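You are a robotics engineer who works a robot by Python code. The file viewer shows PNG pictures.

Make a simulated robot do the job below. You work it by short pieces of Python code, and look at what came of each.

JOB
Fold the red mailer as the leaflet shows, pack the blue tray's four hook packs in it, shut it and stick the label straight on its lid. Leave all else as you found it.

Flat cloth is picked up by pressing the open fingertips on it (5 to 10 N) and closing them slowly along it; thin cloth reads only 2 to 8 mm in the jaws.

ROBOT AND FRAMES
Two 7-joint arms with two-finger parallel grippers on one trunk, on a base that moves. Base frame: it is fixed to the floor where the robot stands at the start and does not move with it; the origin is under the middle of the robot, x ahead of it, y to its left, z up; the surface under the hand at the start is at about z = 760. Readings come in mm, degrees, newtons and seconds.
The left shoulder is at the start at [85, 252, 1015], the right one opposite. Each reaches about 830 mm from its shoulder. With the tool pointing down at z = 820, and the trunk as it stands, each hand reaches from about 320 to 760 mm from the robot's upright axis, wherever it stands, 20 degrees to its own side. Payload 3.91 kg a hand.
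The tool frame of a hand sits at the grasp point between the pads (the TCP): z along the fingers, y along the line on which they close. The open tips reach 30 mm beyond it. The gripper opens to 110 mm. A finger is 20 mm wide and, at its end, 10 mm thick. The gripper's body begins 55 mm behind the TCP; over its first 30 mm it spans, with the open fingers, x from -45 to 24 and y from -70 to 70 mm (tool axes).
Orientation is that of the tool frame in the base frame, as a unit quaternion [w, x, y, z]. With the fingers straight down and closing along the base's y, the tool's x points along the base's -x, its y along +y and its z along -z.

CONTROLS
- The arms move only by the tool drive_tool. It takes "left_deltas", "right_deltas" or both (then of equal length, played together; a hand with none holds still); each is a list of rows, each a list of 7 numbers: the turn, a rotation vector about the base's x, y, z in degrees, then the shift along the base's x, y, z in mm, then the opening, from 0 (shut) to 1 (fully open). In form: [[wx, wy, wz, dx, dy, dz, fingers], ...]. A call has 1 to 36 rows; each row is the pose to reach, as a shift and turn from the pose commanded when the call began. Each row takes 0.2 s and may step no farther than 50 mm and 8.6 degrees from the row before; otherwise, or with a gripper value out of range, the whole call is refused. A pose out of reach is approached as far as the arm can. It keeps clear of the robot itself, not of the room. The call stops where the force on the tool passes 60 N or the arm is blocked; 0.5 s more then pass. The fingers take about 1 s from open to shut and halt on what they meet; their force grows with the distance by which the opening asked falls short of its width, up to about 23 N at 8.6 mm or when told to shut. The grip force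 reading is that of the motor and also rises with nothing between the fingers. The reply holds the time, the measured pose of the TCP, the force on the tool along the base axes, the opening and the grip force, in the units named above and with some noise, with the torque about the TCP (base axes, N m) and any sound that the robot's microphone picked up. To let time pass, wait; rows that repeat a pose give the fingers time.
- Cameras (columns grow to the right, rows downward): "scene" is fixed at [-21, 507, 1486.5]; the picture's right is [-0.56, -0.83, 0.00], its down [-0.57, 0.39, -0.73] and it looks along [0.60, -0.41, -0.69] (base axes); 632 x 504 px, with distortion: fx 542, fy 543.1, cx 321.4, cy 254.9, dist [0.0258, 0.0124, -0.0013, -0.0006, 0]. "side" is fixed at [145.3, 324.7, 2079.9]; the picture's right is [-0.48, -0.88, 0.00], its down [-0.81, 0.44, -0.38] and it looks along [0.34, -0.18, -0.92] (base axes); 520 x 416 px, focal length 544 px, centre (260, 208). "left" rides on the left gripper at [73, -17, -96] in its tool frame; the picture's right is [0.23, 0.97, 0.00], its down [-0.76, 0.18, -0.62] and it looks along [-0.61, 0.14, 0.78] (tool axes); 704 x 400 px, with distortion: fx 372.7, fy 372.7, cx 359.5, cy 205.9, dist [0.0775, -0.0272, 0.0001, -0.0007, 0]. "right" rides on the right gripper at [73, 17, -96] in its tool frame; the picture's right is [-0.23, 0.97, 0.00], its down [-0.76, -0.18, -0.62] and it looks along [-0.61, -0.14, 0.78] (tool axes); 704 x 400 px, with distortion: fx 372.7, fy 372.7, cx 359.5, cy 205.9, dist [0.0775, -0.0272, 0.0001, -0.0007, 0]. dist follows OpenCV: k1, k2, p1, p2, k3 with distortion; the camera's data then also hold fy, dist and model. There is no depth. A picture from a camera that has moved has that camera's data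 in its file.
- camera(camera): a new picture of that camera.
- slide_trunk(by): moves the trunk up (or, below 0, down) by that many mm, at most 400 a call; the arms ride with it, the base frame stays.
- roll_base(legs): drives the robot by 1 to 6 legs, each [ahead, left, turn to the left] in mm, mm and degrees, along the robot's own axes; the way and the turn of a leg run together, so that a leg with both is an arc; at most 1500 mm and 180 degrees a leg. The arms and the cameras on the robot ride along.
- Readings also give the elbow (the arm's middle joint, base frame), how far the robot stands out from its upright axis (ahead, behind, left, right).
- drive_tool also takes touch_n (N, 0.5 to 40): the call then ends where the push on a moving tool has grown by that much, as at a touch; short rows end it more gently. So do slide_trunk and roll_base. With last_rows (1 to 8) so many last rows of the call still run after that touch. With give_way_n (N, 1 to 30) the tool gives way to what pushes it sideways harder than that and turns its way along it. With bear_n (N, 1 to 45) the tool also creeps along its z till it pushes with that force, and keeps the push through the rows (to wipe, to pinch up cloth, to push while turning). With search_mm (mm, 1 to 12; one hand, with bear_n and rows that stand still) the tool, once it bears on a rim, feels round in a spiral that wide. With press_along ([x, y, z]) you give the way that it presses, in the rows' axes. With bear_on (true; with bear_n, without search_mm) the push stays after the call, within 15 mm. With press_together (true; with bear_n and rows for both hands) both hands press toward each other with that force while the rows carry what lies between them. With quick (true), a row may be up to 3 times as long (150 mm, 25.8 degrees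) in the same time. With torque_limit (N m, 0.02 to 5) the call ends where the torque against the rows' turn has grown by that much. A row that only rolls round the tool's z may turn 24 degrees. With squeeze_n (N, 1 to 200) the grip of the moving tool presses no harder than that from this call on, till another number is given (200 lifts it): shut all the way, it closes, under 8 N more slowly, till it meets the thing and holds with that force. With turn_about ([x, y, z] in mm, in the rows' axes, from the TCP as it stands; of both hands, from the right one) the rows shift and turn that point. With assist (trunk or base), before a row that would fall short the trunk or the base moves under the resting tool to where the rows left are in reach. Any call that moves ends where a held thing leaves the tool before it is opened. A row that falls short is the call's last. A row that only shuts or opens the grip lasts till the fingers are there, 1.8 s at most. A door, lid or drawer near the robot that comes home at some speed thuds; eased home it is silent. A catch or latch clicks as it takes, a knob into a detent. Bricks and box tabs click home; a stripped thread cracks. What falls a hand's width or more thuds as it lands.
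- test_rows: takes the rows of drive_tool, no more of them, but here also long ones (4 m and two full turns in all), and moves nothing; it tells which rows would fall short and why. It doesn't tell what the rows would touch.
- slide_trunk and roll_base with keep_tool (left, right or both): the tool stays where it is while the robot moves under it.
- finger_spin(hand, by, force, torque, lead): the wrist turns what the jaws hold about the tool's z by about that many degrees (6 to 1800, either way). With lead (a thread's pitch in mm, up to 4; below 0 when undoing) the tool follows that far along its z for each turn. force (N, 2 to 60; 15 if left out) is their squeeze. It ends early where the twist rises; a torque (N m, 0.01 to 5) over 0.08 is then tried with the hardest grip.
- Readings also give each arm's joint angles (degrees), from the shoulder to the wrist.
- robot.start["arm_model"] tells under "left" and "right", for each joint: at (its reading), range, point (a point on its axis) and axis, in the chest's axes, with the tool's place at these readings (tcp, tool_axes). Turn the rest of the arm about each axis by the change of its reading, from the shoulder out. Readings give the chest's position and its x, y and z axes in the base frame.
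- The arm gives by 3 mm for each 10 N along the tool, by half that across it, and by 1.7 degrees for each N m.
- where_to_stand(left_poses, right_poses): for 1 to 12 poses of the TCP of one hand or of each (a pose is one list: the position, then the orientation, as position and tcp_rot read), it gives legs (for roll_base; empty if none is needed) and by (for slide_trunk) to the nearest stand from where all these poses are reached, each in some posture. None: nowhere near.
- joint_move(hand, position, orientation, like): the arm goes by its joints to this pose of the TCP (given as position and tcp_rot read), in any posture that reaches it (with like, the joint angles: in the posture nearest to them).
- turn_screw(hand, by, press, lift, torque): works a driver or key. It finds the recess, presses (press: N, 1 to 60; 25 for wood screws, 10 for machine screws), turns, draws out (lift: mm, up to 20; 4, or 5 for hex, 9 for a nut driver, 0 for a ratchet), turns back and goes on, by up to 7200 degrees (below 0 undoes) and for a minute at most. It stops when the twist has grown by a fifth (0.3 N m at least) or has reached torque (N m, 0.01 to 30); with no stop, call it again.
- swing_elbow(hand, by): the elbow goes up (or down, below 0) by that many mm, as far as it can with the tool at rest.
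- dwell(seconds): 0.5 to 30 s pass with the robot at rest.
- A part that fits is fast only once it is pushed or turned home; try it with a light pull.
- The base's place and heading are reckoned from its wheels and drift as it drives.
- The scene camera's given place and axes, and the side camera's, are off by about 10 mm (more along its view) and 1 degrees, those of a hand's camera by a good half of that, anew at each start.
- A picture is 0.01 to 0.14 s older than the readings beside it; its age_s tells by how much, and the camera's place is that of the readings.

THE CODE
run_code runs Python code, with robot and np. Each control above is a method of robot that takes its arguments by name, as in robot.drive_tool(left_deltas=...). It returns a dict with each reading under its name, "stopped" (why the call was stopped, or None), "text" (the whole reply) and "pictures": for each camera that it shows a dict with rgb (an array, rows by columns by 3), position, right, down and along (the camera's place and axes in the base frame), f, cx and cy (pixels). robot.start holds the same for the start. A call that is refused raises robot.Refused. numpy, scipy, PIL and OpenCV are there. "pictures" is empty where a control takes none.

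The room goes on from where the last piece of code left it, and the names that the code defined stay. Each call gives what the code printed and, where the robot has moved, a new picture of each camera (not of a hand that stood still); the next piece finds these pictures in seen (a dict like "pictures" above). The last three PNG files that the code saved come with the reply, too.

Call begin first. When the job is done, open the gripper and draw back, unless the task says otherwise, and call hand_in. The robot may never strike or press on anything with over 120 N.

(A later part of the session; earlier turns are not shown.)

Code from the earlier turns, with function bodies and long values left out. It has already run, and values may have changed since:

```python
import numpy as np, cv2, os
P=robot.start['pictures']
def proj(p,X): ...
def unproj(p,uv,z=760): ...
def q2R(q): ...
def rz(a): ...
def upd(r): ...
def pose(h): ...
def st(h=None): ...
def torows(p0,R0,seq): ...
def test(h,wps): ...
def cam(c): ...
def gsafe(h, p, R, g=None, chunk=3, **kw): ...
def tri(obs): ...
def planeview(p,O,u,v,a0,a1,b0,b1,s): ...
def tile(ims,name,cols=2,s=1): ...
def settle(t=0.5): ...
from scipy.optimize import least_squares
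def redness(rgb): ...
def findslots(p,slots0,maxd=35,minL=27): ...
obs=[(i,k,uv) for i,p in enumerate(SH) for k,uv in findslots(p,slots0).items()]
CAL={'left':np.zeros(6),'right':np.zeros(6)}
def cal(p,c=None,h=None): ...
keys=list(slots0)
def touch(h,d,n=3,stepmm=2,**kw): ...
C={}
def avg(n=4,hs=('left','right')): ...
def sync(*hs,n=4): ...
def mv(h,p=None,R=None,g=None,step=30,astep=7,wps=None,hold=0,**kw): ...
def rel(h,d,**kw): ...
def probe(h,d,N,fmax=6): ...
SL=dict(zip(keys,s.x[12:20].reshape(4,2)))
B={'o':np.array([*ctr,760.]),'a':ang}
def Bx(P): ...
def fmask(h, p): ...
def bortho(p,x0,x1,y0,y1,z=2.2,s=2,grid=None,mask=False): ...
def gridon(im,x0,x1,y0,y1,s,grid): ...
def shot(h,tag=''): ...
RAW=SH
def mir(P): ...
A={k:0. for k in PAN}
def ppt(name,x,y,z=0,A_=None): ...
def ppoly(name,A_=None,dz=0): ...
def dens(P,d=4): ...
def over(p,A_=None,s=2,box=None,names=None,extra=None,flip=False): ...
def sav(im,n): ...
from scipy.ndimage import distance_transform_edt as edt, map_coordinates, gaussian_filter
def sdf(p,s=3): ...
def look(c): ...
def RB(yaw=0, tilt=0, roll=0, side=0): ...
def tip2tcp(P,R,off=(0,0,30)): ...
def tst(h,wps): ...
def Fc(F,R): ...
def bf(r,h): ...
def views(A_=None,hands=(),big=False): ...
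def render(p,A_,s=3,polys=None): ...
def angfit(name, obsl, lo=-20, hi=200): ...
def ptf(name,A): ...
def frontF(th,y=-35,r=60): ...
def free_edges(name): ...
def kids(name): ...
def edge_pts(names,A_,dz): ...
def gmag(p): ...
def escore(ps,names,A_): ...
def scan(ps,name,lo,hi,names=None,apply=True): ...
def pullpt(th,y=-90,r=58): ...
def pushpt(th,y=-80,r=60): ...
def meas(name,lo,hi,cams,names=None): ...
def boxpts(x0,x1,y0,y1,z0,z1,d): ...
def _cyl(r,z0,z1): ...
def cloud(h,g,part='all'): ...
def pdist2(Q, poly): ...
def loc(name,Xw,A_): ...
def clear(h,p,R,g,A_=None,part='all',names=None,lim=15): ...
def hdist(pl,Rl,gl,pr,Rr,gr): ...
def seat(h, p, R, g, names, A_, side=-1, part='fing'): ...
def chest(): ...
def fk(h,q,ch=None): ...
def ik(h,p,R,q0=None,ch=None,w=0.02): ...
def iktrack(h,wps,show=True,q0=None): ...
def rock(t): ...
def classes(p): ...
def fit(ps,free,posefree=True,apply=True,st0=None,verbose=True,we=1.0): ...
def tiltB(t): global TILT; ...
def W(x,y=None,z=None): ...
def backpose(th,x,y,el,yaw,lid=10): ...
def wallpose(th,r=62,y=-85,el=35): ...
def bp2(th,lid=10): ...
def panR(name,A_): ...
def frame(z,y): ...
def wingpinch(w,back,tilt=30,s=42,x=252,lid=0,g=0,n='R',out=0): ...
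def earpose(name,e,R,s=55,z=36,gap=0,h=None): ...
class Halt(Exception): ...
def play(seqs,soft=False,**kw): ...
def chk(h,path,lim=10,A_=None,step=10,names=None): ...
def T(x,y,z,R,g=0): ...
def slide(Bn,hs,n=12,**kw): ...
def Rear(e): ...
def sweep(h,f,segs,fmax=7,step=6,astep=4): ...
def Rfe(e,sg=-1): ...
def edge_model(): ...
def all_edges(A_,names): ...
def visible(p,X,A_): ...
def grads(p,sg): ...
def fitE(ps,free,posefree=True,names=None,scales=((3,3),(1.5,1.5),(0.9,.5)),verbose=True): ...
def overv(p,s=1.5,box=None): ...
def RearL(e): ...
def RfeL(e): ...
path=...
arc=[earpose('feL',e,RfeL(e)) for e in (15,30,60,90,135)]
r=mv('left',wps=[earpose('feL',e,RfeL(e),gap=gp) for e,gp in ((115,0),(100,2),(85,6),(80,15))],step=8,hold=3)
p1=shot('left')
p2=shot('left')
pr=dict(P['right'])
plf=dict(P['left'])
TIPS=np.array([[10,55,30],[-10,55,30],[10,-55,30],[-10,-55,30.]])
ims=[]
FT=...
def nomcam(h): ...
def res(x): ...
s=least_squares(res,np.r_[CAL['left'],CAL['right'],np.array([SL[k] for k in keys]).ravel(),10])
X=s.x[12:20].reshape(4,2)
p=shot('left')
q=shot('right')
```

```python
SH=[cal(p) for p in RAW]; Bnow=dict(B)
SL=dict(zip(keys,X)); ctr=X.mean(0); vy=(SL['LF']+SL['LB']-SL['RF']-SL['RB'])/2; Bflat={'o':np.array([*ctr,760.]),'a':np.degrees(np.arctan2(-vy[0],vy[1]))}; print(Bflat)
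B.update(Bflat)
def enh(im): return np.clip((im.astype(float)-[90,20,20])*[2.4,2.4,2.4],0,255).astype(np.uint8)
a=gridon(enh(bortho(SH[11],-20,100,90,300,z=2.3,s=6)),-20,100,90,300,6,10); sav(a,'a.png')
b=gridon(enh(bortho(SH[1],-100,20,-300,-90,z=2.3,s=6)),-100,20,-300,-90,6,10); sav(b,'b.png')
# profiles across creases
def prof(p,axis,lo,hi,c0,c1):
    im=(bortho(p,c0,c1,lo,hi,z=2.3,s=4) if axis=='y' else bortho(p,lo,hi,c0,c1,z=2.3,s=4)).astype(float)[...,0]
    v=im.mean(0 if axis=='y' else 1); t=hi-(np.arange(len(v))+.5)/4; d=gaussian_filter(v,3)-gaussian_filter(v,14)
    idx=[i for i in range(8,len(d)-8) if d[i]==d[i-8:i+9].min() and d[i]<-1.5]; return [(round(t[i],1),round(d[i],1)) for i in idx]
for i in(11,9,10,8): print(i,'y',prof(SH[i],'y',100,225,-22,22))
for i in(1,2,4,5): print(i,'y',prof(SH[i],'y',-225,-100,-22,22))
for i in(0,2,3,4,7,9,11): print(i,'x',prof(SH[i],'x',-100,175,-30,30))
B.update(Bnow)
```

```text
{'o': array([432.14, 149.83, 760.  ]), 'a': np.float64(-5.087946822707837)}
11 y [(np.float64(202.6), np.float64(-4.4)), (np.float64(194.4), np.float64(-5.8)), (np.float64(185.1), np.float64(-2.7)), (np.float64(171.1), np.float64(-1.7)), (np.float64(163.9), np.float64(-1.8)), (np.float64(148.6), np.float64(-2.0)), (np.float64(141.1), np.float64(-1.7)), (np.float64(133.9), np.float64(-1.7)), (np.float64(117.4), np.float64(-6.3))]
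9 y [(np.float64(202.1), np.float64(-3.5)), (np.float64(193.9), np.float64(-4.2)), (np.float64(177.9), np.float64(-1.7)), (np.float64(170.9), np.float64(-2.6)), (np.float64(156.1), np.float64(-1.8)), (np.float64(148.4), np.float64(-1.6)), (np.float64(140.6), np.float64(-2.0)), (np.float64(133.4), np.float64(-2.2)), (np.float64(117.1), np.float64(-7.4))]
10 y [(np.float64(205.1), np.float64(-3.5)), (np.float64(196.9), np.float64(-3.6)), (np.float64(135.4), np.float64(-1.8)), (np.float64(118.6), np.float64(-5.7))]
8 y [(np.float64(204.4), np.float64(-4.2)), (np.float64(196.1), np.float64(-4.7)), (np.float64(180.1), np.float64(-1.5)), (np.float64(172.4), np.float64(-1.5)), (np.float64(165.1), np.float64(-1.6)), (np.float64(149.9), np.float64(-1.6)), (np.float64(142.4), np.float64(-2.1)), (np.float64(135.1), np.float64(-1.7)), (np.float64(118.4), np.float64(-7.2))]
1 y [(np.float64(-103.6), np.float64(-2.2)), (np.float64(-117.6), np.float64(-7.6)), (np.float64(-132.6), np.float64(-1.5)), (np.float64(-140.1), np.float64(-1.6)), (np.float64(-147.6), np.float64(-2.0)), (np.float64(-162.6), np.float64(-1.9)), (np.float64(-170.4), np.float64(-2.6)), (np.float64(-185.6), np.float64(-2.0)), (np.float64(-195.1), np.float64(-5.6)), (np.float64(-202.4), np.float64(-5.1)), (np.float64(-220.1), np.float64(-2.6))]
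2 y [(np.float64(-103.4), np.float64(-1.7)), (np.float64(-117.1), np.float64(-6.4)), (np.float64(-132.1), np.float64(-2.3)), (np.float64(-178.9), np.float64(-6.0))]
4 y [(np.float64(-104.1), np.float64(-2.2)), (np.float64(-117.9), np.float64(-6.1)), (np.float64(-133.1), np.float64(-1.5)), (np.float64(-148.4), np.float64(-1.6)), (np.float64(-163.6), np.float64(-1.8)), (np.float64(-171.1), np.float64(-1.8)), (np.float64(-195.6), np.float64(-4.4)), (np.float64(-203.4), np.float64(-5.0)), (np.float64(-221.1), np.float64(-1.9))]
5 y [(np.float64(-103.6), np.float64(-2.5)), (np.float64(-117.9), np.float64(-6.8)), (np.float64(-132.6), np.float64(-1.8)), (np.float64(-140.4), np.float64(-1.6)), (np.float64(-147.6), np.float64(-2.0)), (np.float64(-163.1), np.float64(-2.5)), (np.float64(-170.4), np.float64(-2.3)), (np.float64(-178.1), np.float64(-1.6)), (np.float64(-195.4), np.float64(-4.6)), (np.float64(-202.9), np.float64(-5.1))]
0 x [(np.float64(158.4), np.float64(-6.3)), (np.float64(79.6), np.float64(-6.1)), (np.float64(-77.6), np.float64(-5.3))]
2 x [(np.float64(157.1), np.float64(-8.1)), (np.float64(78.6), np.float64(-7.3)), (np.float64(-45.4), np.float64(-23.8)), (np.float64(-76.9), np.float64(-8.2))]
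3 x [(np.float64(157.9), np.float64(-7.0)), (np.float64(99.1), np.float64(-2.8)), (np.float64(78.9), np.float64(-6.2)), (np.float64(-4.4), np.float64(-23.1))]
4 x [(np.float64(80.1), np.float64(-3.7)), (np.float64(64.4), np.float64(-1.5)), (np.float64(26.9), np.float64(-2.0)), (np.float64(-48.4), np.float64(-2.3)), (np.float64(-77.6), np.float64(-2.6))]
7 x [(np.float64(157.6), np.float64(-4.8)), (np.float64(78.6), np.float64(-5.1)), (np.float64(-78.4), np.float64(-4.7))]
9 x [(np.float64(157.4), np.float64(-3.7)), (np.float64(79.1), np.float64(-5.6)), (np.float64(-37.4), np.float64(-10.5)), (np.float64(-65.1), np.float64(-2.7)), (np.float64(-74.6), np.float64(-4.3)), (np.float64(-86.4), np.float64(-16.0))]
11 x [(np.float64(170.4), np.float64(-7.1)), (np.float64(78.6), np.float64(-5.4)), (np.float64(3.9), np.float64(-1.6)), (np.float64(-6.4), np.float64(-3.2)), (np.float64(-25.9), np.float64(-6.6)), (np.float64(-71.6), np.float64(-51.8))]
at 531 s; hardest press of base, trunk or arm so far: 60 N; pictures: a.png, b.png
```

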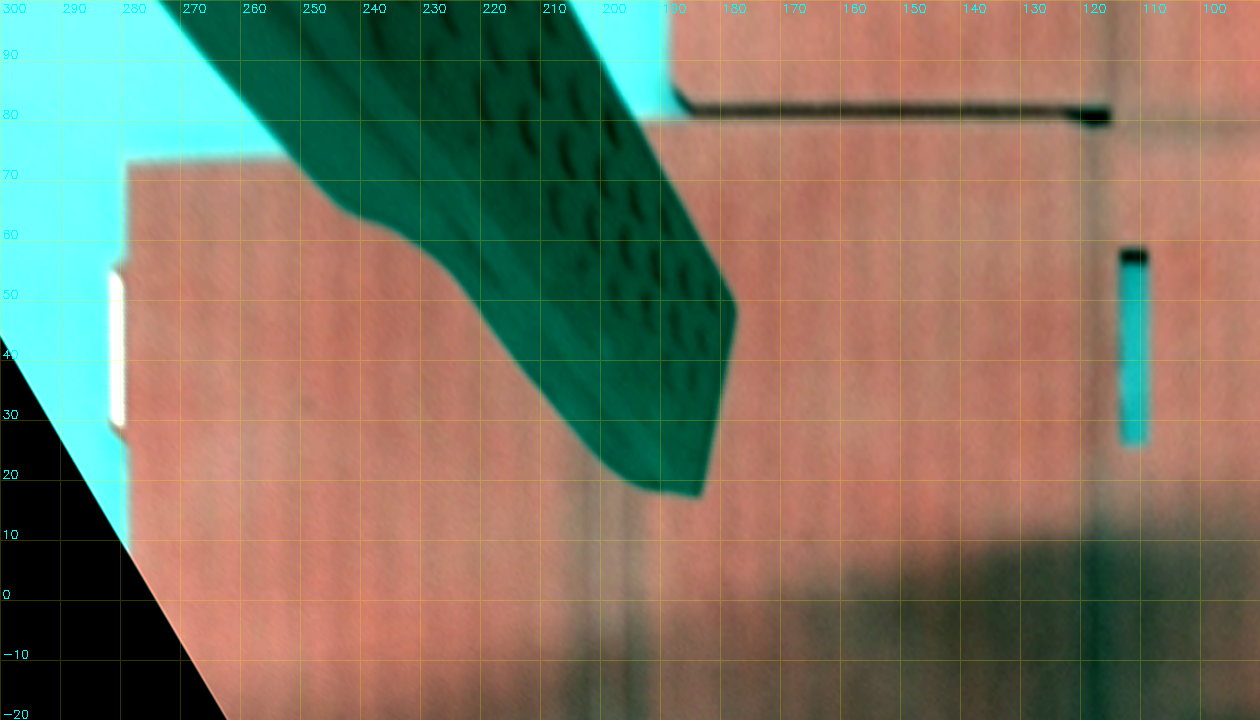

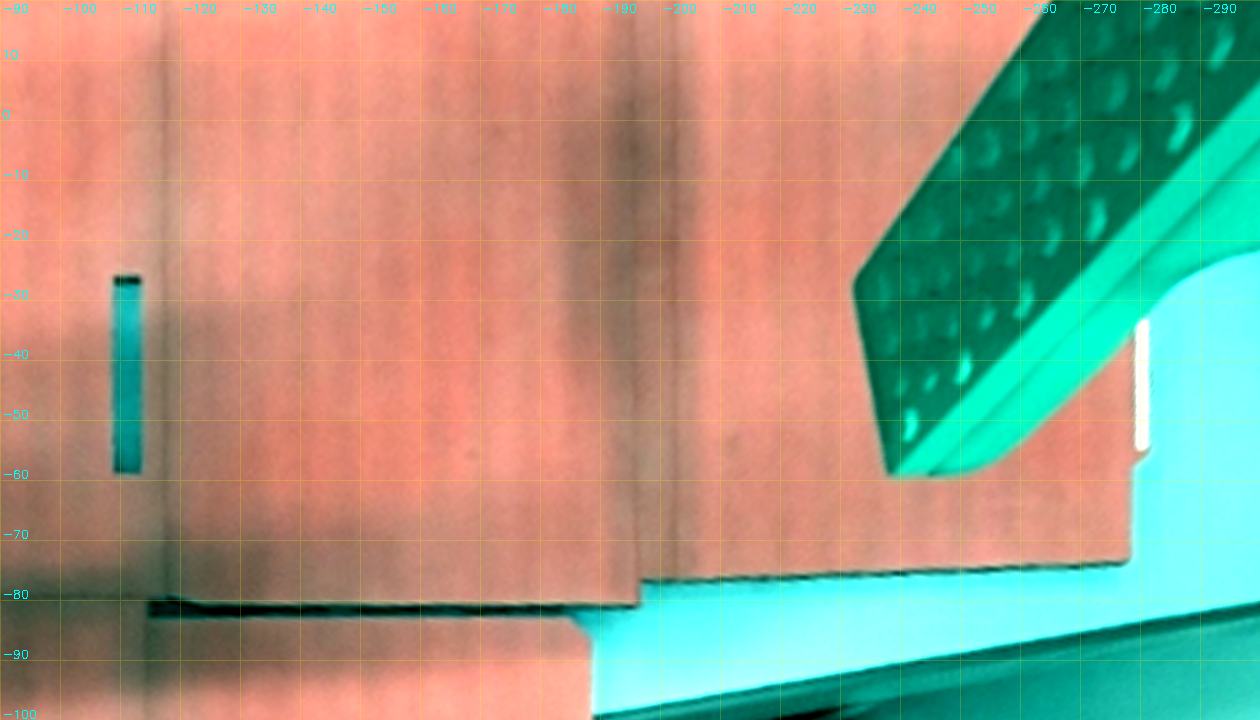

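```python
PAN={}
PAN['base']=(None,None,None,[(-78.5,-117.7),(78.5,-117.7),(78.5,117.7),(-78.5,117.7)])
PAN['front']=('base',(-78.5,0),(0,1),[(-78.5,-114.7),(-156,-114.7),(-156,114.7),(-78.5,114.7)])
PAN['back']=('base',(78.5,0),(0,-1),[(78.5,-114.7),(157.5,-114.7),(157.5,114.7),(78.5,114.7)])
PAN['lid']=('back',(157.5,0),(0,-1),[(157.5,-107),(310.5,-107),(310.5,107),(157.5,107)])
PAN['tuck']=('lid',(310.5,0),(0,-1),[(310.5,-102),(364,-102),(377,-96),(383,-83),(383,83),(377,96),(364,102),(310.5,102)])
for s_,n in((1,'L'),(-1,'R')):
    f=(lambda P:P) if s_>0 else mir
    PAN['fe'+n]=('front',(0,114.7*s_),(s_,0),f([(-82.5,114.7),(-82.5,184.5),(-86.5,188.5),(-139,188.5),(-151,164.5),(-154.5,114.7)]))
    PAN['be'+n]=('back',(0,114.7*s_),(s_,0),f([(82.5,114.7),(82.5,184.5),(86.5,188.5),(139.5,188.5),(151.5,164.5),(155,114.7)]))
    PAN['side'+n]=('base',(0,117.7*s_),(s_,0),f([(-80.2,117.7),(-80.2,195.3),(80.2,195.3),(80.2,117.7)]))
    PAN['sp'+n]=('side'+n,(0,195.3*s_),(s_,0),f([(-76.3,195.3),(-76.3,202.8),(76.3,202.8),(76.3,195.3)]))
    PAN['in'+n]=('sp'+n,(0,202.8*s_),(s_,0),f([(-76.3,202.8),(-73,278.7),(-57,278.7),(-54.5,281.7),(-29,281.7),(-26.5,278.7),(26.5,278.7),(29,281.7),(54.5,281.7),(57,278.7),(73,278.7),(76.3,202.8)]))
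    PAN['wing'+n]=('lid',(0,107*s_),(s_,0),f([(159,107),(160.5,117),(165.5,129),(175.5,142),(188.5,153),(204.5,164),(222,174.7),(278,174.7),(303.5,107)]))
EDG={'front':[((-156,-114.7),(-156,-15)),((-156,15),(-156,114.7))]}
import inspect
EM=edge_model()
X0,D0=EM['base']; X0=X0.copy(); m=np.abs(np.abs(X0[:,0])-80)<.01; X0[m,0]*=77.3/80; X0[~m,1]-=np.sign(X0[~m,1])*.75; EM['base']=(X0,D0)
p=shot('left'); q=shot('right')
for HZ in (2.4,1.2):
    fitE([p,q],['front','back','feL','beL'])
HZ=1.2
RRh=RB(90)
rel('right',rz(B['a'])@[-2,0,14],step=6); mv('right',W(3,-42,39),RRh,1,step=12,hold=2); sync('right'); mv('right',W(4,-42,22),RRh,1,step=2,hold=3); st('right')
Rq=RB(-90)
mv('left',*T(-5,140,115,Rq,.9),step=15); mv('left',*T(32,140,115,Rq,.9),step=4,hold=2); mv('left',*T(-20,165,115,Rq,.9),step=8,hold=3)
A.update(back=86,lid=-3); ps=[shot('left'),shot('scene'),shot('side')]; fitE(ps,['front','back','lid','feL','beL','wingL','wingR']); tile([overv(ps[0],1),overv(ps[1],2,(150,150,500,504))],'b.png')
```

```text
fitE 244 o [341.2 161.  760. ] a 2.75 {'front': 88.8, 'back': 88.8, 'feL': 93.8, 'beL': 90.8}
fitE 255 o [341.5 160.5 760. ] a 2.75 {'front': 88.0, 'back': 88.6, 'feL': 92.2, 'beL': 89.8}
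right p [347.3 119.5 792.9] z [ 0. -0. -1.] y [-1.   -0.05 -0.  ] F [-2.1, -4.3, 24.9] T [-0.09, 0.04, -0.29] w 109.5 gf 0.1 J [120.7, 17.5, -93.3, 103.8, 85.6, -86.7, -6.0] el [301.3, -183.6, 1004.7]
t 538.2 stopped None
fitE 580 o [342.2 161.  760. ] a 2.75 {'front': 88.2, 'back': 82.0, 'lid': -0.5, 'feL': 92.5, 'beL': 90.0, 'wingL': 0.0, 'wingR': -13.2}
at 544 s; hardest press of base, trunk or arm so far: 60 N; pictures: scene, right, left, side, b.png
```

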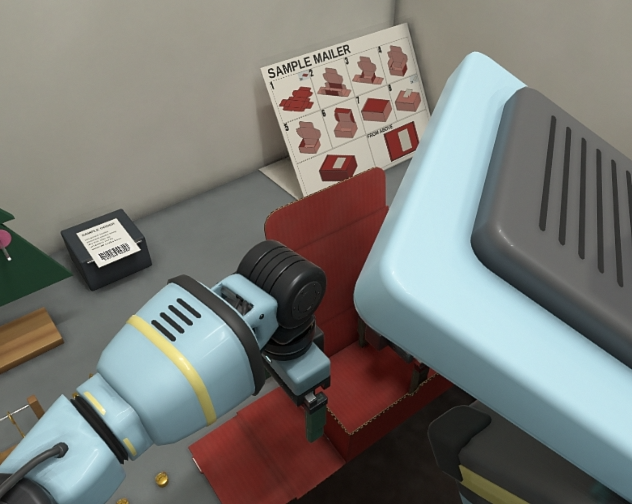

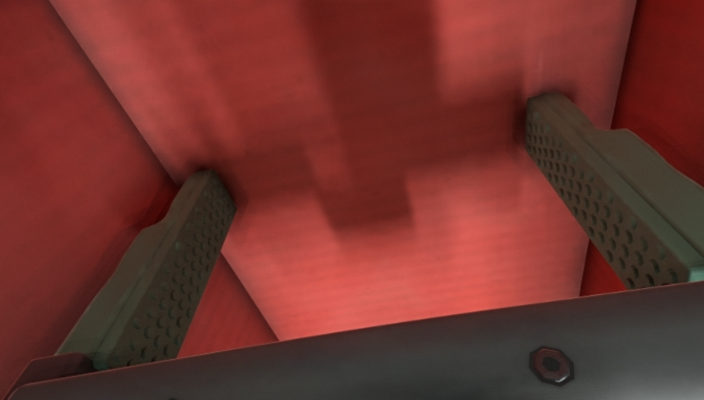

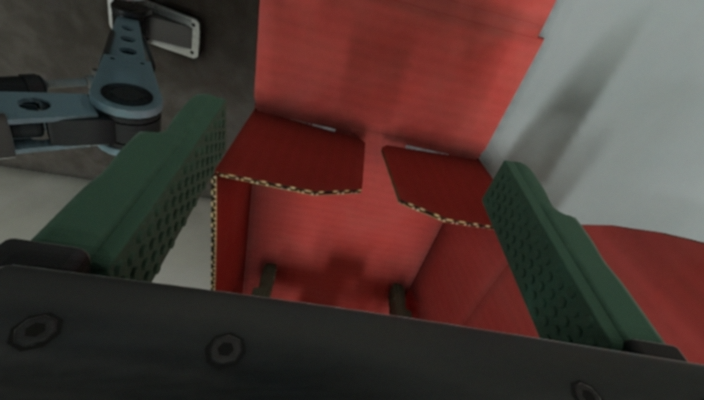

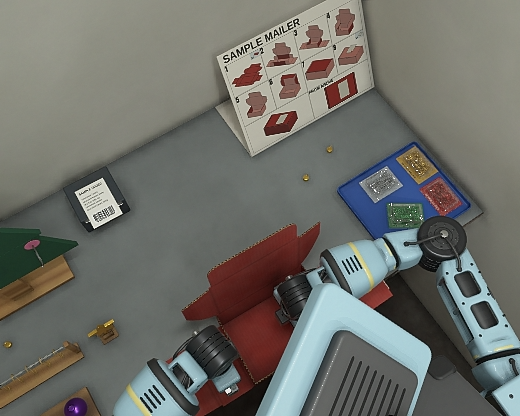

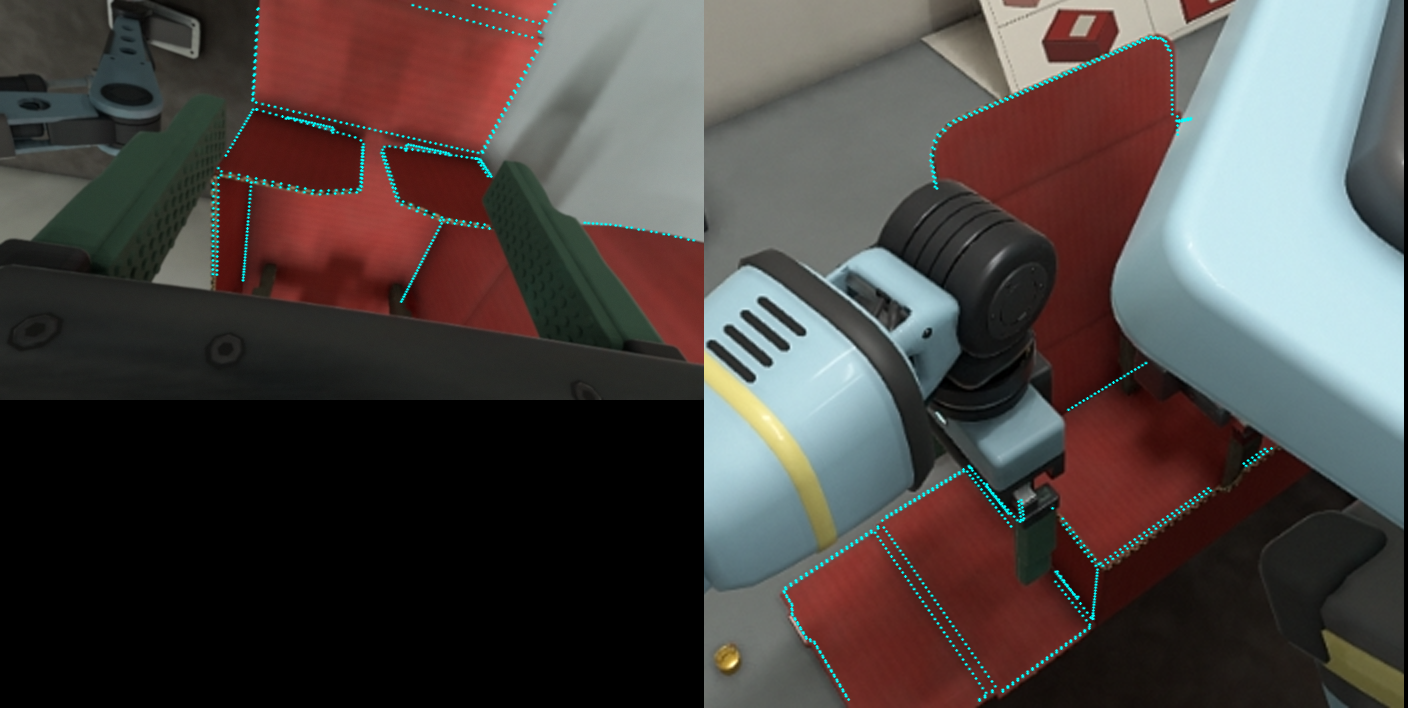

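```python
rel('right',[0,0,14],step=6); mv('right',*T(0,-42,105,RRh,.9),step=20); mv('left',*T(-10,175,125,Rq,.9),hold=2)
r=upd(robot.roll_base(legs=[[-75,30,0]])); print(r['stopped'],r['robot x, y, heading'],r['stands out'])
sync(); st()
mv('left',*T(-15,175,120,Rq,.9),hold=2); mv('right',*T(-10,-110,125,RRh,.9),hold=3); sync()
ps=[shot('left'),shot('right')]; fitE(ps,['front','back','feL','beL','feR','beR']); fitE(ps[:1],[]); fitE(ps[1:],[]); fitE(ps,['front','back','feL','beL','feR','beR']); tile([overv(p,1) for p in ps],'b.png')
```

```text
None [-181.1, 169.6, 0.5] [515.0, 318.0, 545.0, 380.0]
left p [249.8 364.7 915. ] z [-0. -0. -1.] y [ 1.    0.06 -0.  ] F [0.6, 0.0, 0.0] T [0.01, -0.03, -0.01] w 99.0 gf 0.0 J [133.6, 48.2, -86.5, 121.7, 101.0, -95.6, -13.0] el [137.2, 649.8, 1070.8]
right p [266.7 149.4 894.8] z [-0. -0. -1.] y [-1.   -0.06  0.  ] F [-0.5, -0.1, 0.2] T [0.0, 0.0, 0.01] w 98.5 gf 0.0 J [129.3, 17.7, -85.7, 104.8, 96.4, -94.5, -5.4] el [224.2, -155.4, 1055.6]
t 551.1 stopped None
fitE 517 o [339.5 162.2 760. ] a 2.45 {'front': 89.1, 'back': 82.0, 'feL': 93.5, 'beL': 89.8, 'feR': 90.2, 'beR': 85.8}
fitE 237 o [341. 162. 760.] a 2.75 {}
fitE 325 o [339. 162. 760.] a 2.75 {}
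fitE 516 o [339.5 162.  760. ] a 2.45 {'front': 87.8, 'back': 82.2, 'feL': 92.5, 'beL': 89.5, 'feR': 90.2, 'beR': 86.0}
at 556 s; hardest press of base, trunk or arm so far: 60 N; pictures: scene, right, left, side, b.png
```

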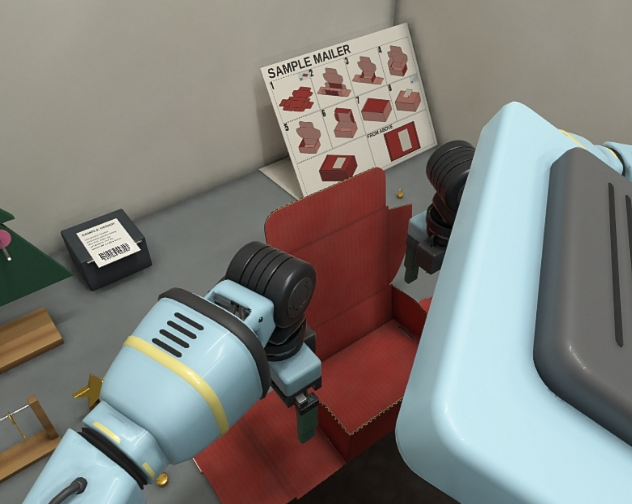

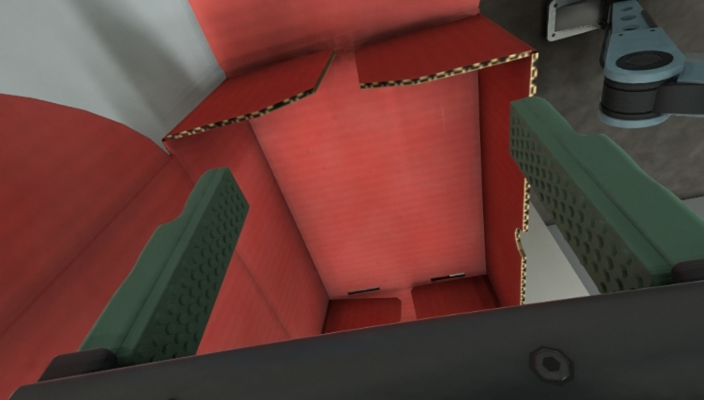

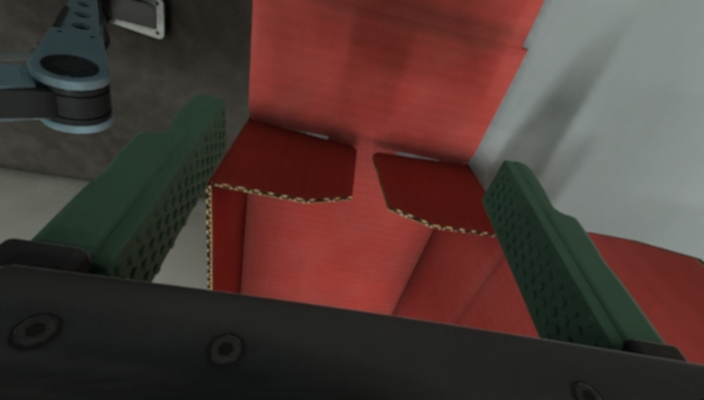

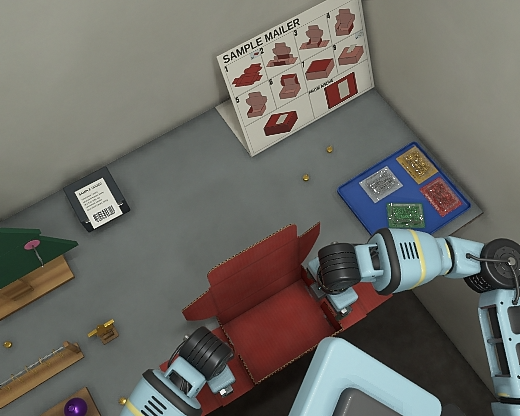

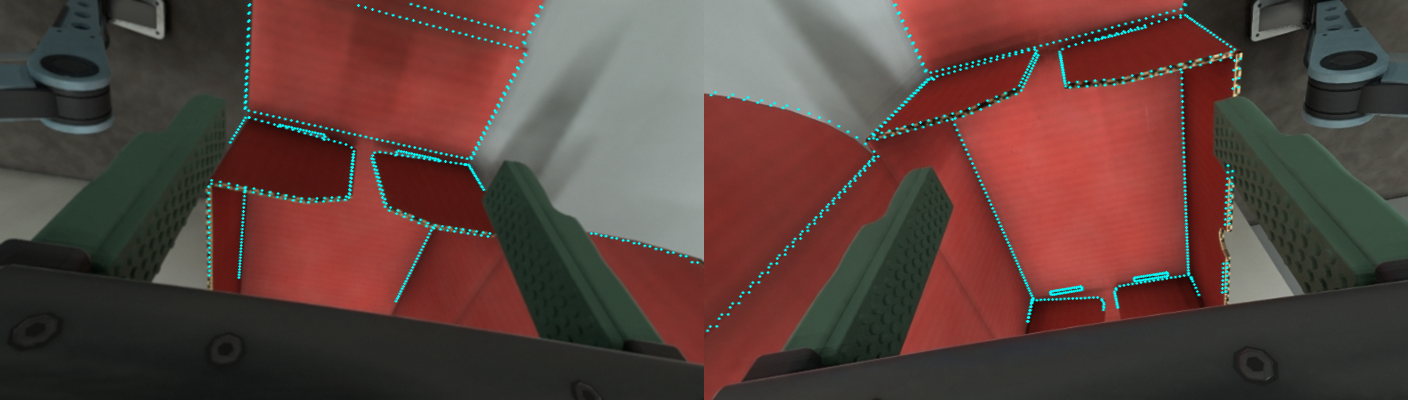

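```python
B['o']=np.array([340,162,760.]);B['a']=2.6
RRh=RB(90)
mv('right',wps=[T(0,-42,105,RRh,.9),T(0,-42,25,RRh,.9),T(2,-42,10,RRh,1)],step=20,hold=3); sync('right'); mv('right',W(3,-42,22),RRh,1,step=2,hold=3); st('right')
def sidelift(n,th,gap=0):
    sg=1 if n=='L' else -1; h='left' if sg>0 else 'right'; A_={**A,'side'+n:th}
    R=RB(0,np.interp(th,[0,50],[36,45]),side=-sg*np.interp(th,[10,90],[0,20]))
    dep=np.interp(th,[5,40],[13,22])
    p=tip2tcp(W(ppt('side'+n,-80.2+dep,sg*(117.7+62),-14,A_)),R,(-10,0,30))
    p=seat(h,p,R,0,['side'+n,'sp'+n,'in'+n],A_)
    return p-gap*panR('side'+n,A_)[:,2],R,0
for th in (0,15,30,50,70,88):
    p,R,g=sidelift('L',th); A_={**A,'sideL':th}; print(th,Bx(p+R@[-10,0,30]),clear('left',p,R,0,A_,'body',lim=20),clear('left',p,R,0,A_,'fing',lim=12),hdist(p,R,0,*pose('right'),1))
p,R,g=sidelift('L',0)
path=[T(-70,190,110,RB(-30,15)),T(-105,180,50,R),(p+rz(B['a'])@[-16,0,-3],R,0),(p+[0,0,-3],R,0)]
chk('left',path); arc=[sidelift('L',t) for t in (30,60,88)]; iktrack('left',path+arc); r=tst('left',path+arc)
```

```text
right p [343.6 120.4 792.4] z [ 0. -0. -1.] y [-1.   -0.04  0.  ] F [-3.1, 0.2, 18.3] T [0.03, 0.2, -0.07] w 109.4 gf 0.0 J [119.8, 19.3, -91.3, 91.2, 85.7, -87.3, -19.9] el [222.5, -164.4, 999.8]
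t 562.7 stopped None
0 [-67.2  179.7  -18.13] {'front': 6.5, 'feL': 7.6} {'sideL': 0.0, 'spL': 3.0, 'inL': 9.0} 110.1
15 [-64.63 183.7   -5.56] {'front': 9.6, 'feL': 11.5} {'sideL': 0.0, 'spL': 6.6, 'inL': 8.1} 114.6
30 [-60.77 184.95   8.73] {'inL': 19.1} {'sideL': 0.0, 'spL': 7.8, 'inL': 10.6} 121.4
50 [-58.2  176.41  32.87] {'inL': 19.8} {'sideL': 0.0, 'spL': 4.6, 'inL': 9.2} 121.4
70 [-58.2  155.03  53.59] {'inL': 19.9} {'sideL': 0.1, 'spL': 0.0, 'inL': 4.0} 110.3
88 [-58.2  134.84  62.64] {} {'front': 7.5, 'feL': 5.1, 'sideL': 0.0, 'spL': 3.4, 'inL': 5.6} 100.1
clear {'sideL': (1.5, 27), 'front': (6.6, 27), 'feL': (7.7, 27), 'spL': (4.7, 27), 'inL': (9.7, 27)}
  q [131.  53. -87. 131.  88. -85.  51.] err 0.0 elbow [ 119.  668. 1056.] wrist [ 211.  375. 1082.]
  q [ 117.   41.  -90.  144.   52. -102.  102.] err 24.9 elbow [163. 620. 990.] wrist [127. 313. 994.]
  q [ 106.   45. -100.  143.   28.  -95.  102.] err 14.1 elbow [136. 638. 940.] wrist [111. 331. 911.]
  q [107.  46. -99. 141.  30. -92. 100.] err 0.0 elbow [137. 639. 944.] wrist [127. 332. 911.]
  q [107.  50. -97. 144.  26. -90. 101.] err 4.1 elbow [122. 656. 951.] wrist [122. 349. 926.]
  q [106.  48. -90. 144.  28. -89. 103.] err 16.9 elbow [127. 651. 950.] wrist [129. 342. 951.]
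  q [104.  45. -85. 144.  29. -89. 106.] err 15.5 elbow [139. 635. 941.] wrist [128. 328. 965.]
left hand would fall short: row 2, 3, 5, 6, 7 (row 2: joint 4 at its end (1 is at the shoulder); short by 37.0 mm and 17.0 degrees; the last pose is in reach with the trunk moved by 50.0 mm; with assist the robot looks for a place from which the rows are in reach)
at 563 s; hardest press of base, trunk or arm so far: 60 N; pictures: scene, right, side
```

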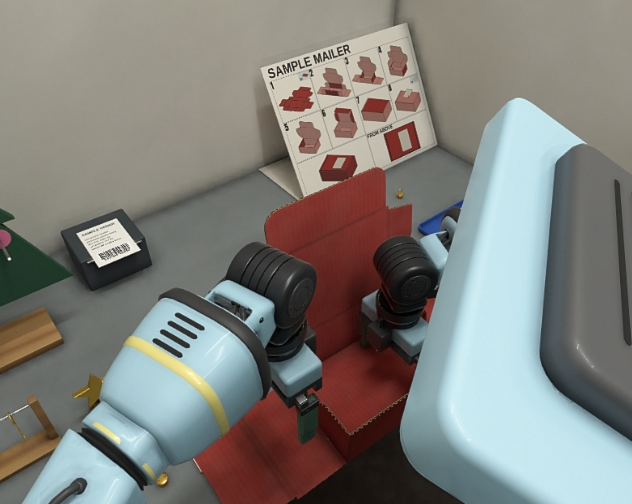

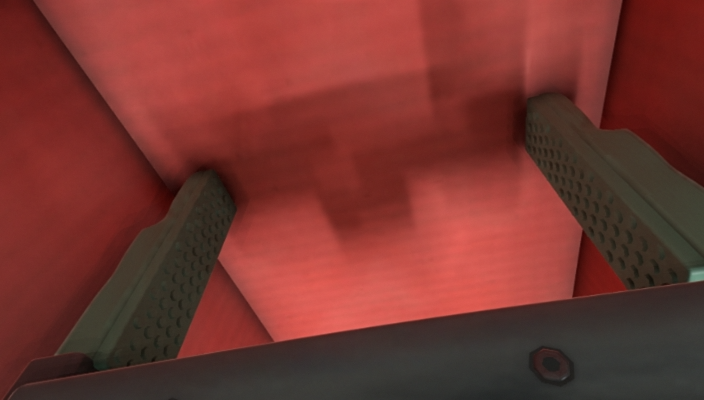

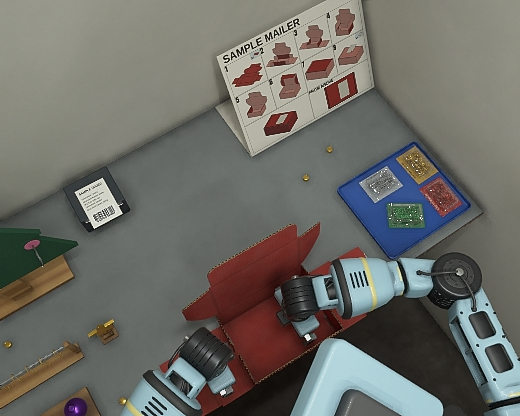

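```python
def sidelift(n,th,gap=0):
    sg=1 if n=='L' else -1; h='left' if sg>0 else 'right'; A_={**A,'side'+n:th}
    R=RB(0,np.interp(th,[0,50],[29,33]),side=-sg*np.interp(th,[10,90],[0,8]))
    dep=np.interp(th,[5,40],[12.5,15])
    p=tip2tcp(W(ppt('side'+n,-80.2+dep,sg*(117.7+62),-14,A_)),R,(-10,0,30))
    p=seat(h,p,R,0,['side'+n,'sp'+n,'in'+n],A_)
    return p-gap*panR('side'+n,A_)[:,2],R,0
for th in (0,15,30,50,70,88):
    p,R,g=sidelift('L',th); A_={**A,'sideL':th}; print(th,Bx(p+R@[-10,0,30]),clear('left',p,R,0,A_,'body',lim=20))
p,R,g=sidelift('L',0)
path=[T(-70,190,110,RB(-30,10)),T(-100,185,20,RB(0,20)),(p+rz(B['a'])@[-14,3,-3],R,0),(p+[0,0,-3],R,0)]
chk('left',path); arc=[sidelift('L',t) for t in (30,60,88)]; r=tst('left',path+arc)
```

```text
0 [-67.7 179.7 -23.1] {'front': 0.0, 'feL': 0.0}
15 [-66.99 184.6   -8.92] {'front': 2.3, 'feL': 3.9}
30 [-65.91 186.15   6.65] {'front': 17.5, 'feL': 19.1, 'inL': 14.4}
50 [-65.2  178.22  31.35] {'inL': 8.8}
70 [-65.2  157.65  52.64] {'inL': 8.7}
88 [-65.2  133.76  62.68] {'inL': 8.8}
clear {'sideL': (1.4, 26), 'spL': (4.8, 26), 'front': (0.0, 26), 'feL': (0.0, 26), 'inL': (9.8, 26)}
every row is in reach
at 563 s; hardest press of base, trunk or arm so far: 60 N; pictures: scene, side
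```

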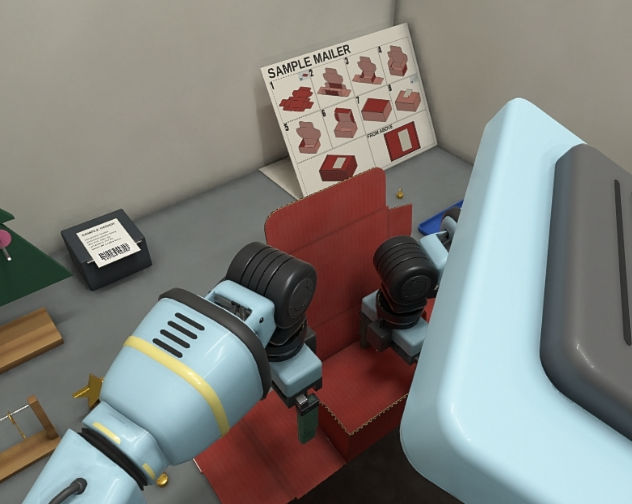

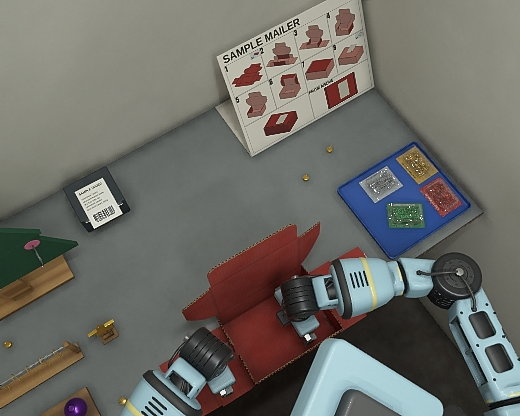

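```python
def sidelift(n,th,gap=0):
    sg=1 if n=='L' else -1; h='left' if sg>0 else 'right'; A_={**A,'side'+n:th}
    R=RB(0,np.interp(th,[0,50],[29,33]),side=-sg*np.interp(th,[10,90],[3,8]))
    dep=np.interp(th,[5,40],[12.5,15])
    p=tip2tcp(W(ppt('side'+n,-80.2+dep,sg*(117.7+np.interp(th,[10,50],[70,62])),-14,A_)),R,(-10,0,30))
    p=seat(h,p,R,0,['side'+n,'sp'+n,'in'+n],A_)
    return p-gap*panR('side'+n,A_)[:,2],R,0
for th in (0,15,30): p,R,g=sidelift('L',th); print(th,clear('left',p,R,0,{**A,'sideL':th},'body',lim=20))
p,R,g=sidelift('L',0)
path=[T(-70,195,110,RB(-30,10)),T(-100,195,20,RB(0,20)),(p+rz(B['a'])@[-12,2,-3],R,0),(p+[0,0,-3],R,0)]
chk('left',path); r=tst('left',path+[sidelift('L',t) for t in (30,60,88)])
if 'every row' not in r['text']: raise Halt('reach')
mv('left',C['left'][0],None,0,hold=3)
mv('left',wps=path[:3],step=15,hold=2); sync('left'); mv('left',*path[3],step=4,hold=2)
sweep('left',lambda t:sidelift('L',t),([0,5,10],[18,26],[36,46]),step=4)
A['sideL']=44; ps=[shot('scene'),shot('side'),shot('left')]; fitE(ps,['sideL','inL']); tile([overv(ps[2],1),overv(ps[0],2,(150,304,500,504))],'b.png')
```

```text
0 {'front': 7.8, 'feL': 6.6}
15 {'front': 13.4, 'feL': 13.4}
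30 {'inL': 14.1}
clear {'sideL': (1.4, 26), 'spL': (5.2, 26), 'inL': (5.4, 26), 'front': (7.8, 26), 'feL': (6.6, 26)}
every row is in reach
10 F [-1.4 -0.6 -1. ] other [-3.1  1.2 18.8] Tz -0.09 out 396.0
26 F [-3.2  1.  -2.2] other [-0.2  1.1 19.1] Tz -0.27 out 396.0
46 F [-3.5  1.1 -1.6] other [-0.3  0.7 20.3] Tz -0.36 out 396.0
fitE 680 o [343.  161.5 760. ] a 2.0 {'sideL': 35.0, 'inL': -0.2}
at 580 s; hardest press of base, trunk or arm so far: 60 N; pictures: scene, left, side, b.png
```

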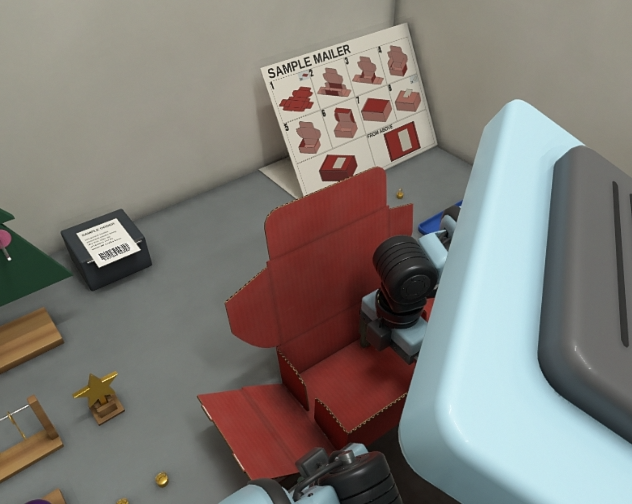

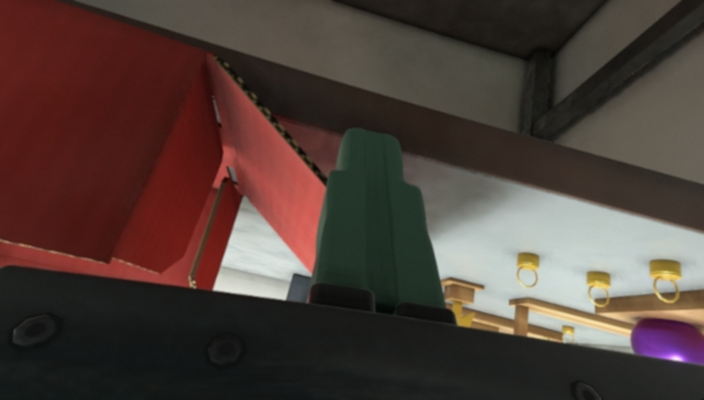

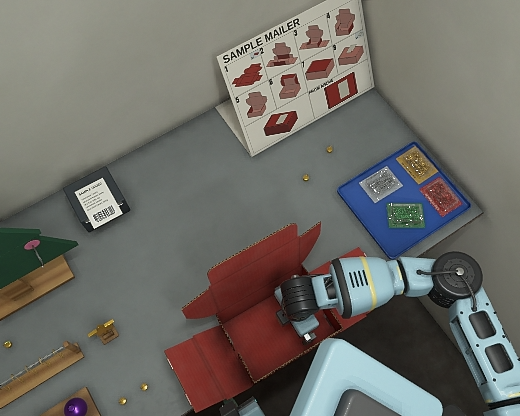

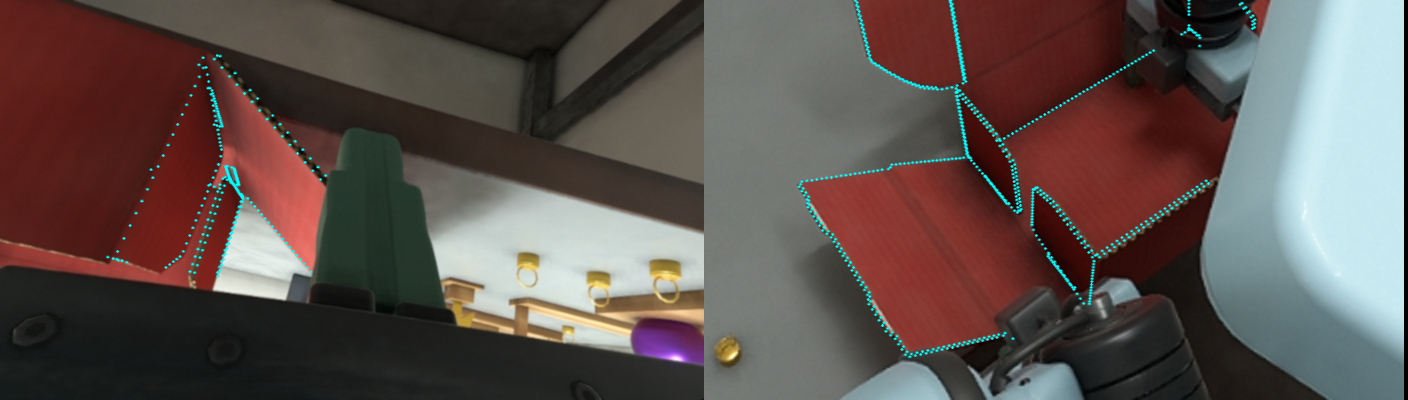

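```python
sweep('left',lambda t:sidelift('L',t),([48,58],[68,78],[86,92]),step=4,fmax=9)
A['sideL']=86; ps=[shot('scene'),shot('side'),shot('left')]; fitE(ps,['sideL','inL','back','beL','feL']); a=overv(ps[0],2,(150,260,500,504))
r=mv('left',wps=[sidelift('L',t) for t in (80,68,56,45)]+[sidelift('L',40,6)],step=8,hold=3)
A['sideL']=50; ps=[shot('scene'),shot('side'),shot('left')]; fitE(ps,['sideL','inL','back','front']); tile([a,overv(ps[0],2,(150,260,500,504))],'b.png')
```

```text
58 F [-2.3  0.4 -3.1] other [ 1.7 -0.1 19.4] Tz -0.55 out 396.0
78 F [-0.2  1.8 -1.5] other [ 2.   1.  19.2] Tz -0.58 out 396.0
92 F [-1.   5.  -0.6] other [-0.4 -0.3 18.2] Tz -0.3 out 396.0
fitE 662 o [343.8 161.2 760. ] a 1.5 {'sideL': 92.0, 'inL': -4.0, 'back': 81.9, 'beL': 91.2, 'feL': 86.8}
fitE 681 o [343.5 160.2 760. ] a 2.0 {'sideL': 57.0, 'inL': -1.2, 'back': 81.8, 'front': 85.6}
at 590 s; hardest press of base, trunk or arm so far: 60 N; pictures: scene, left, side, b.png
```

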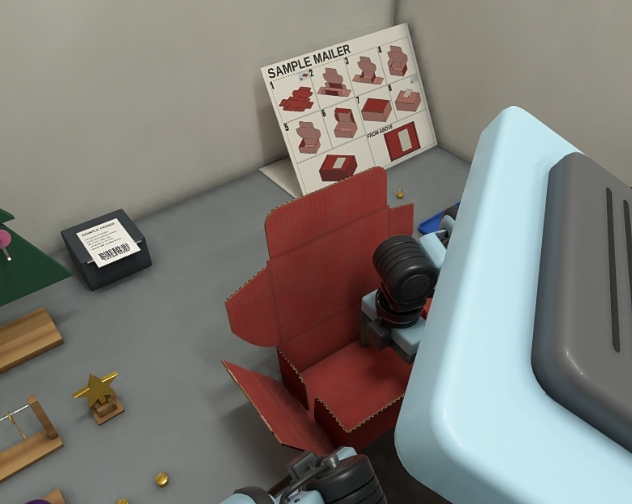

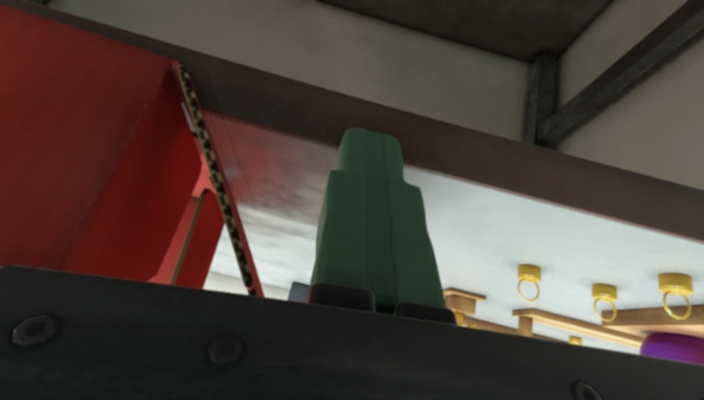

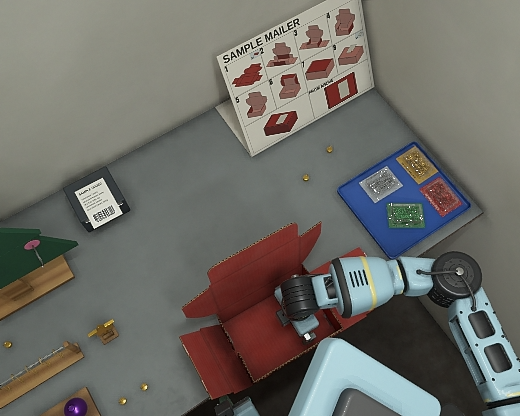

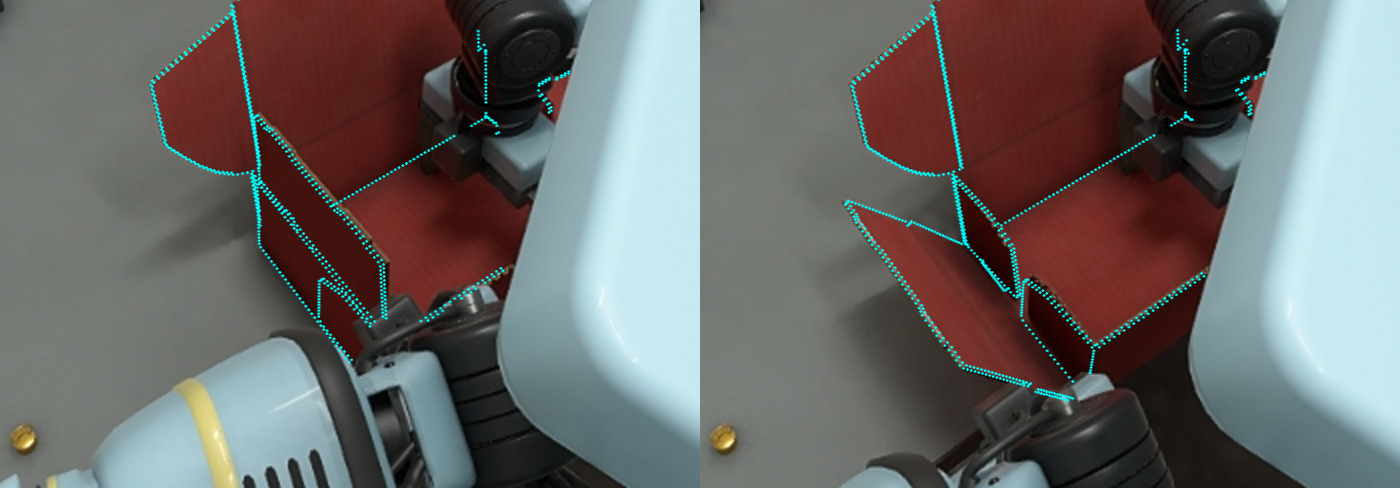

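```python
rel('right',[0,0,14],step=6)
path=[T(0,-42,25,RRh,.9),T(0,-42,110,RRh,.9),T(-30,-170,120,RB(45,5),0),T(-70,-195,110,RB(30,10),0)]
chk('right',path); mv('right',wps=path,chunk=6)
RLh=RB(-90)
path=[T(-115,185,50,RB(0,18)),T(-110,150,150,RB(-20,5)),T(-40,70,150,RB(-60,0)),T(0,42,110,RLh,.9),T(0,42,25,RLh,.9),T(2,42,10,RLh,1)]
chk('left',path); r=tst('left',path); print([hdist(*q,*pose('right'),0) for q in path])
mv('left',wps=path,step=20,hold=3); sync(); mv('left',W(3,42,20),RLh,1,step=2,hold=3); st('left')
ps=[shot('scene'),shot('side'),shot('right')]; fitE(ps,['sideL','back','front','feR','beR'])
p,R,g=sidelift('R',0)
path=[T(-100,-195,20,RB(0,20)),(p+rz(B['a'])@[-12,-2,-3],R,0),(p+[0,0,-3],R,0)]
chk('right',path); arc=[sidelift('R',t) for t in (30,60,88)]; r=tst('right',path+arc); iktrack('right',path+arc)
```

```text
clear {}
clear {'inL': (7.9, 0), 'base': (7.6, 45), 'back': (9.9, 45)}
every row is in reach
[241.2, 197.1, 121.2, 120.4, 128.0, 128.7]
left p [344.7 201.3 792.5] z [ 0. -0. -1.] y [ 1.    0.04 -0.  ] F [-6.1, 4.3, 27.9] T [0.12, 0.26, 0.07] w 109.9 gf 0.1 J [118.9, 15.8, -91.2, 88.1, 85.2, -87.2, -15.8] el [223.4, 483.6, 998.9]
t 607.1 stopped None
fitE 773 o [342.  157.8 760. ] a 2.0 {'sideL': 56.0, 'back': 81.2, 'front': 87.9, 'feR': 92.5, 'beR': 88.2}
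clear {'sideR': (1.4, 17), 'spR': (5.2, 17), 'inR': (5.4, 17), 'front': (7.8, 17), 'feR': (6.6, 17)}
every row is in reach
  q [115.  57. -90. 139.  61. -86.  82.] err 0.0 elbow [ 105. -344.  997.] wrist [174. -43. 987.]
  q [105.  58. -95. 139.  39. -78.  87.] err 0.0 elbow [  92. -348.  962.] wrist [154. -48. 920.]
  q [106.  57. -94. 137.  40. -78.  86.] err 0.0 elbow [  97. -344.  963.] wrist [166. -46. 920.]
  q [109.  59. -92. 140.  43. -79.  86.] err 0.0 elbow [  91. -351.  977.] wrist [160. -52. 951.]
  q [112.  56. -89. 142.  47. -82.  89.] err 0.0 elbow [ 106. -342.  987.] wrist [155. -37. 981.]
  q [114.  49. -87. 141.  50. -86.  93.] err 0.0 elbow [ 136. -315.  991.] wrist [ 154.   -7. 1000.]
at 607 s; hardest press of base, trunk or arm so far: 60 N; pictures: scene, right, left, side
```

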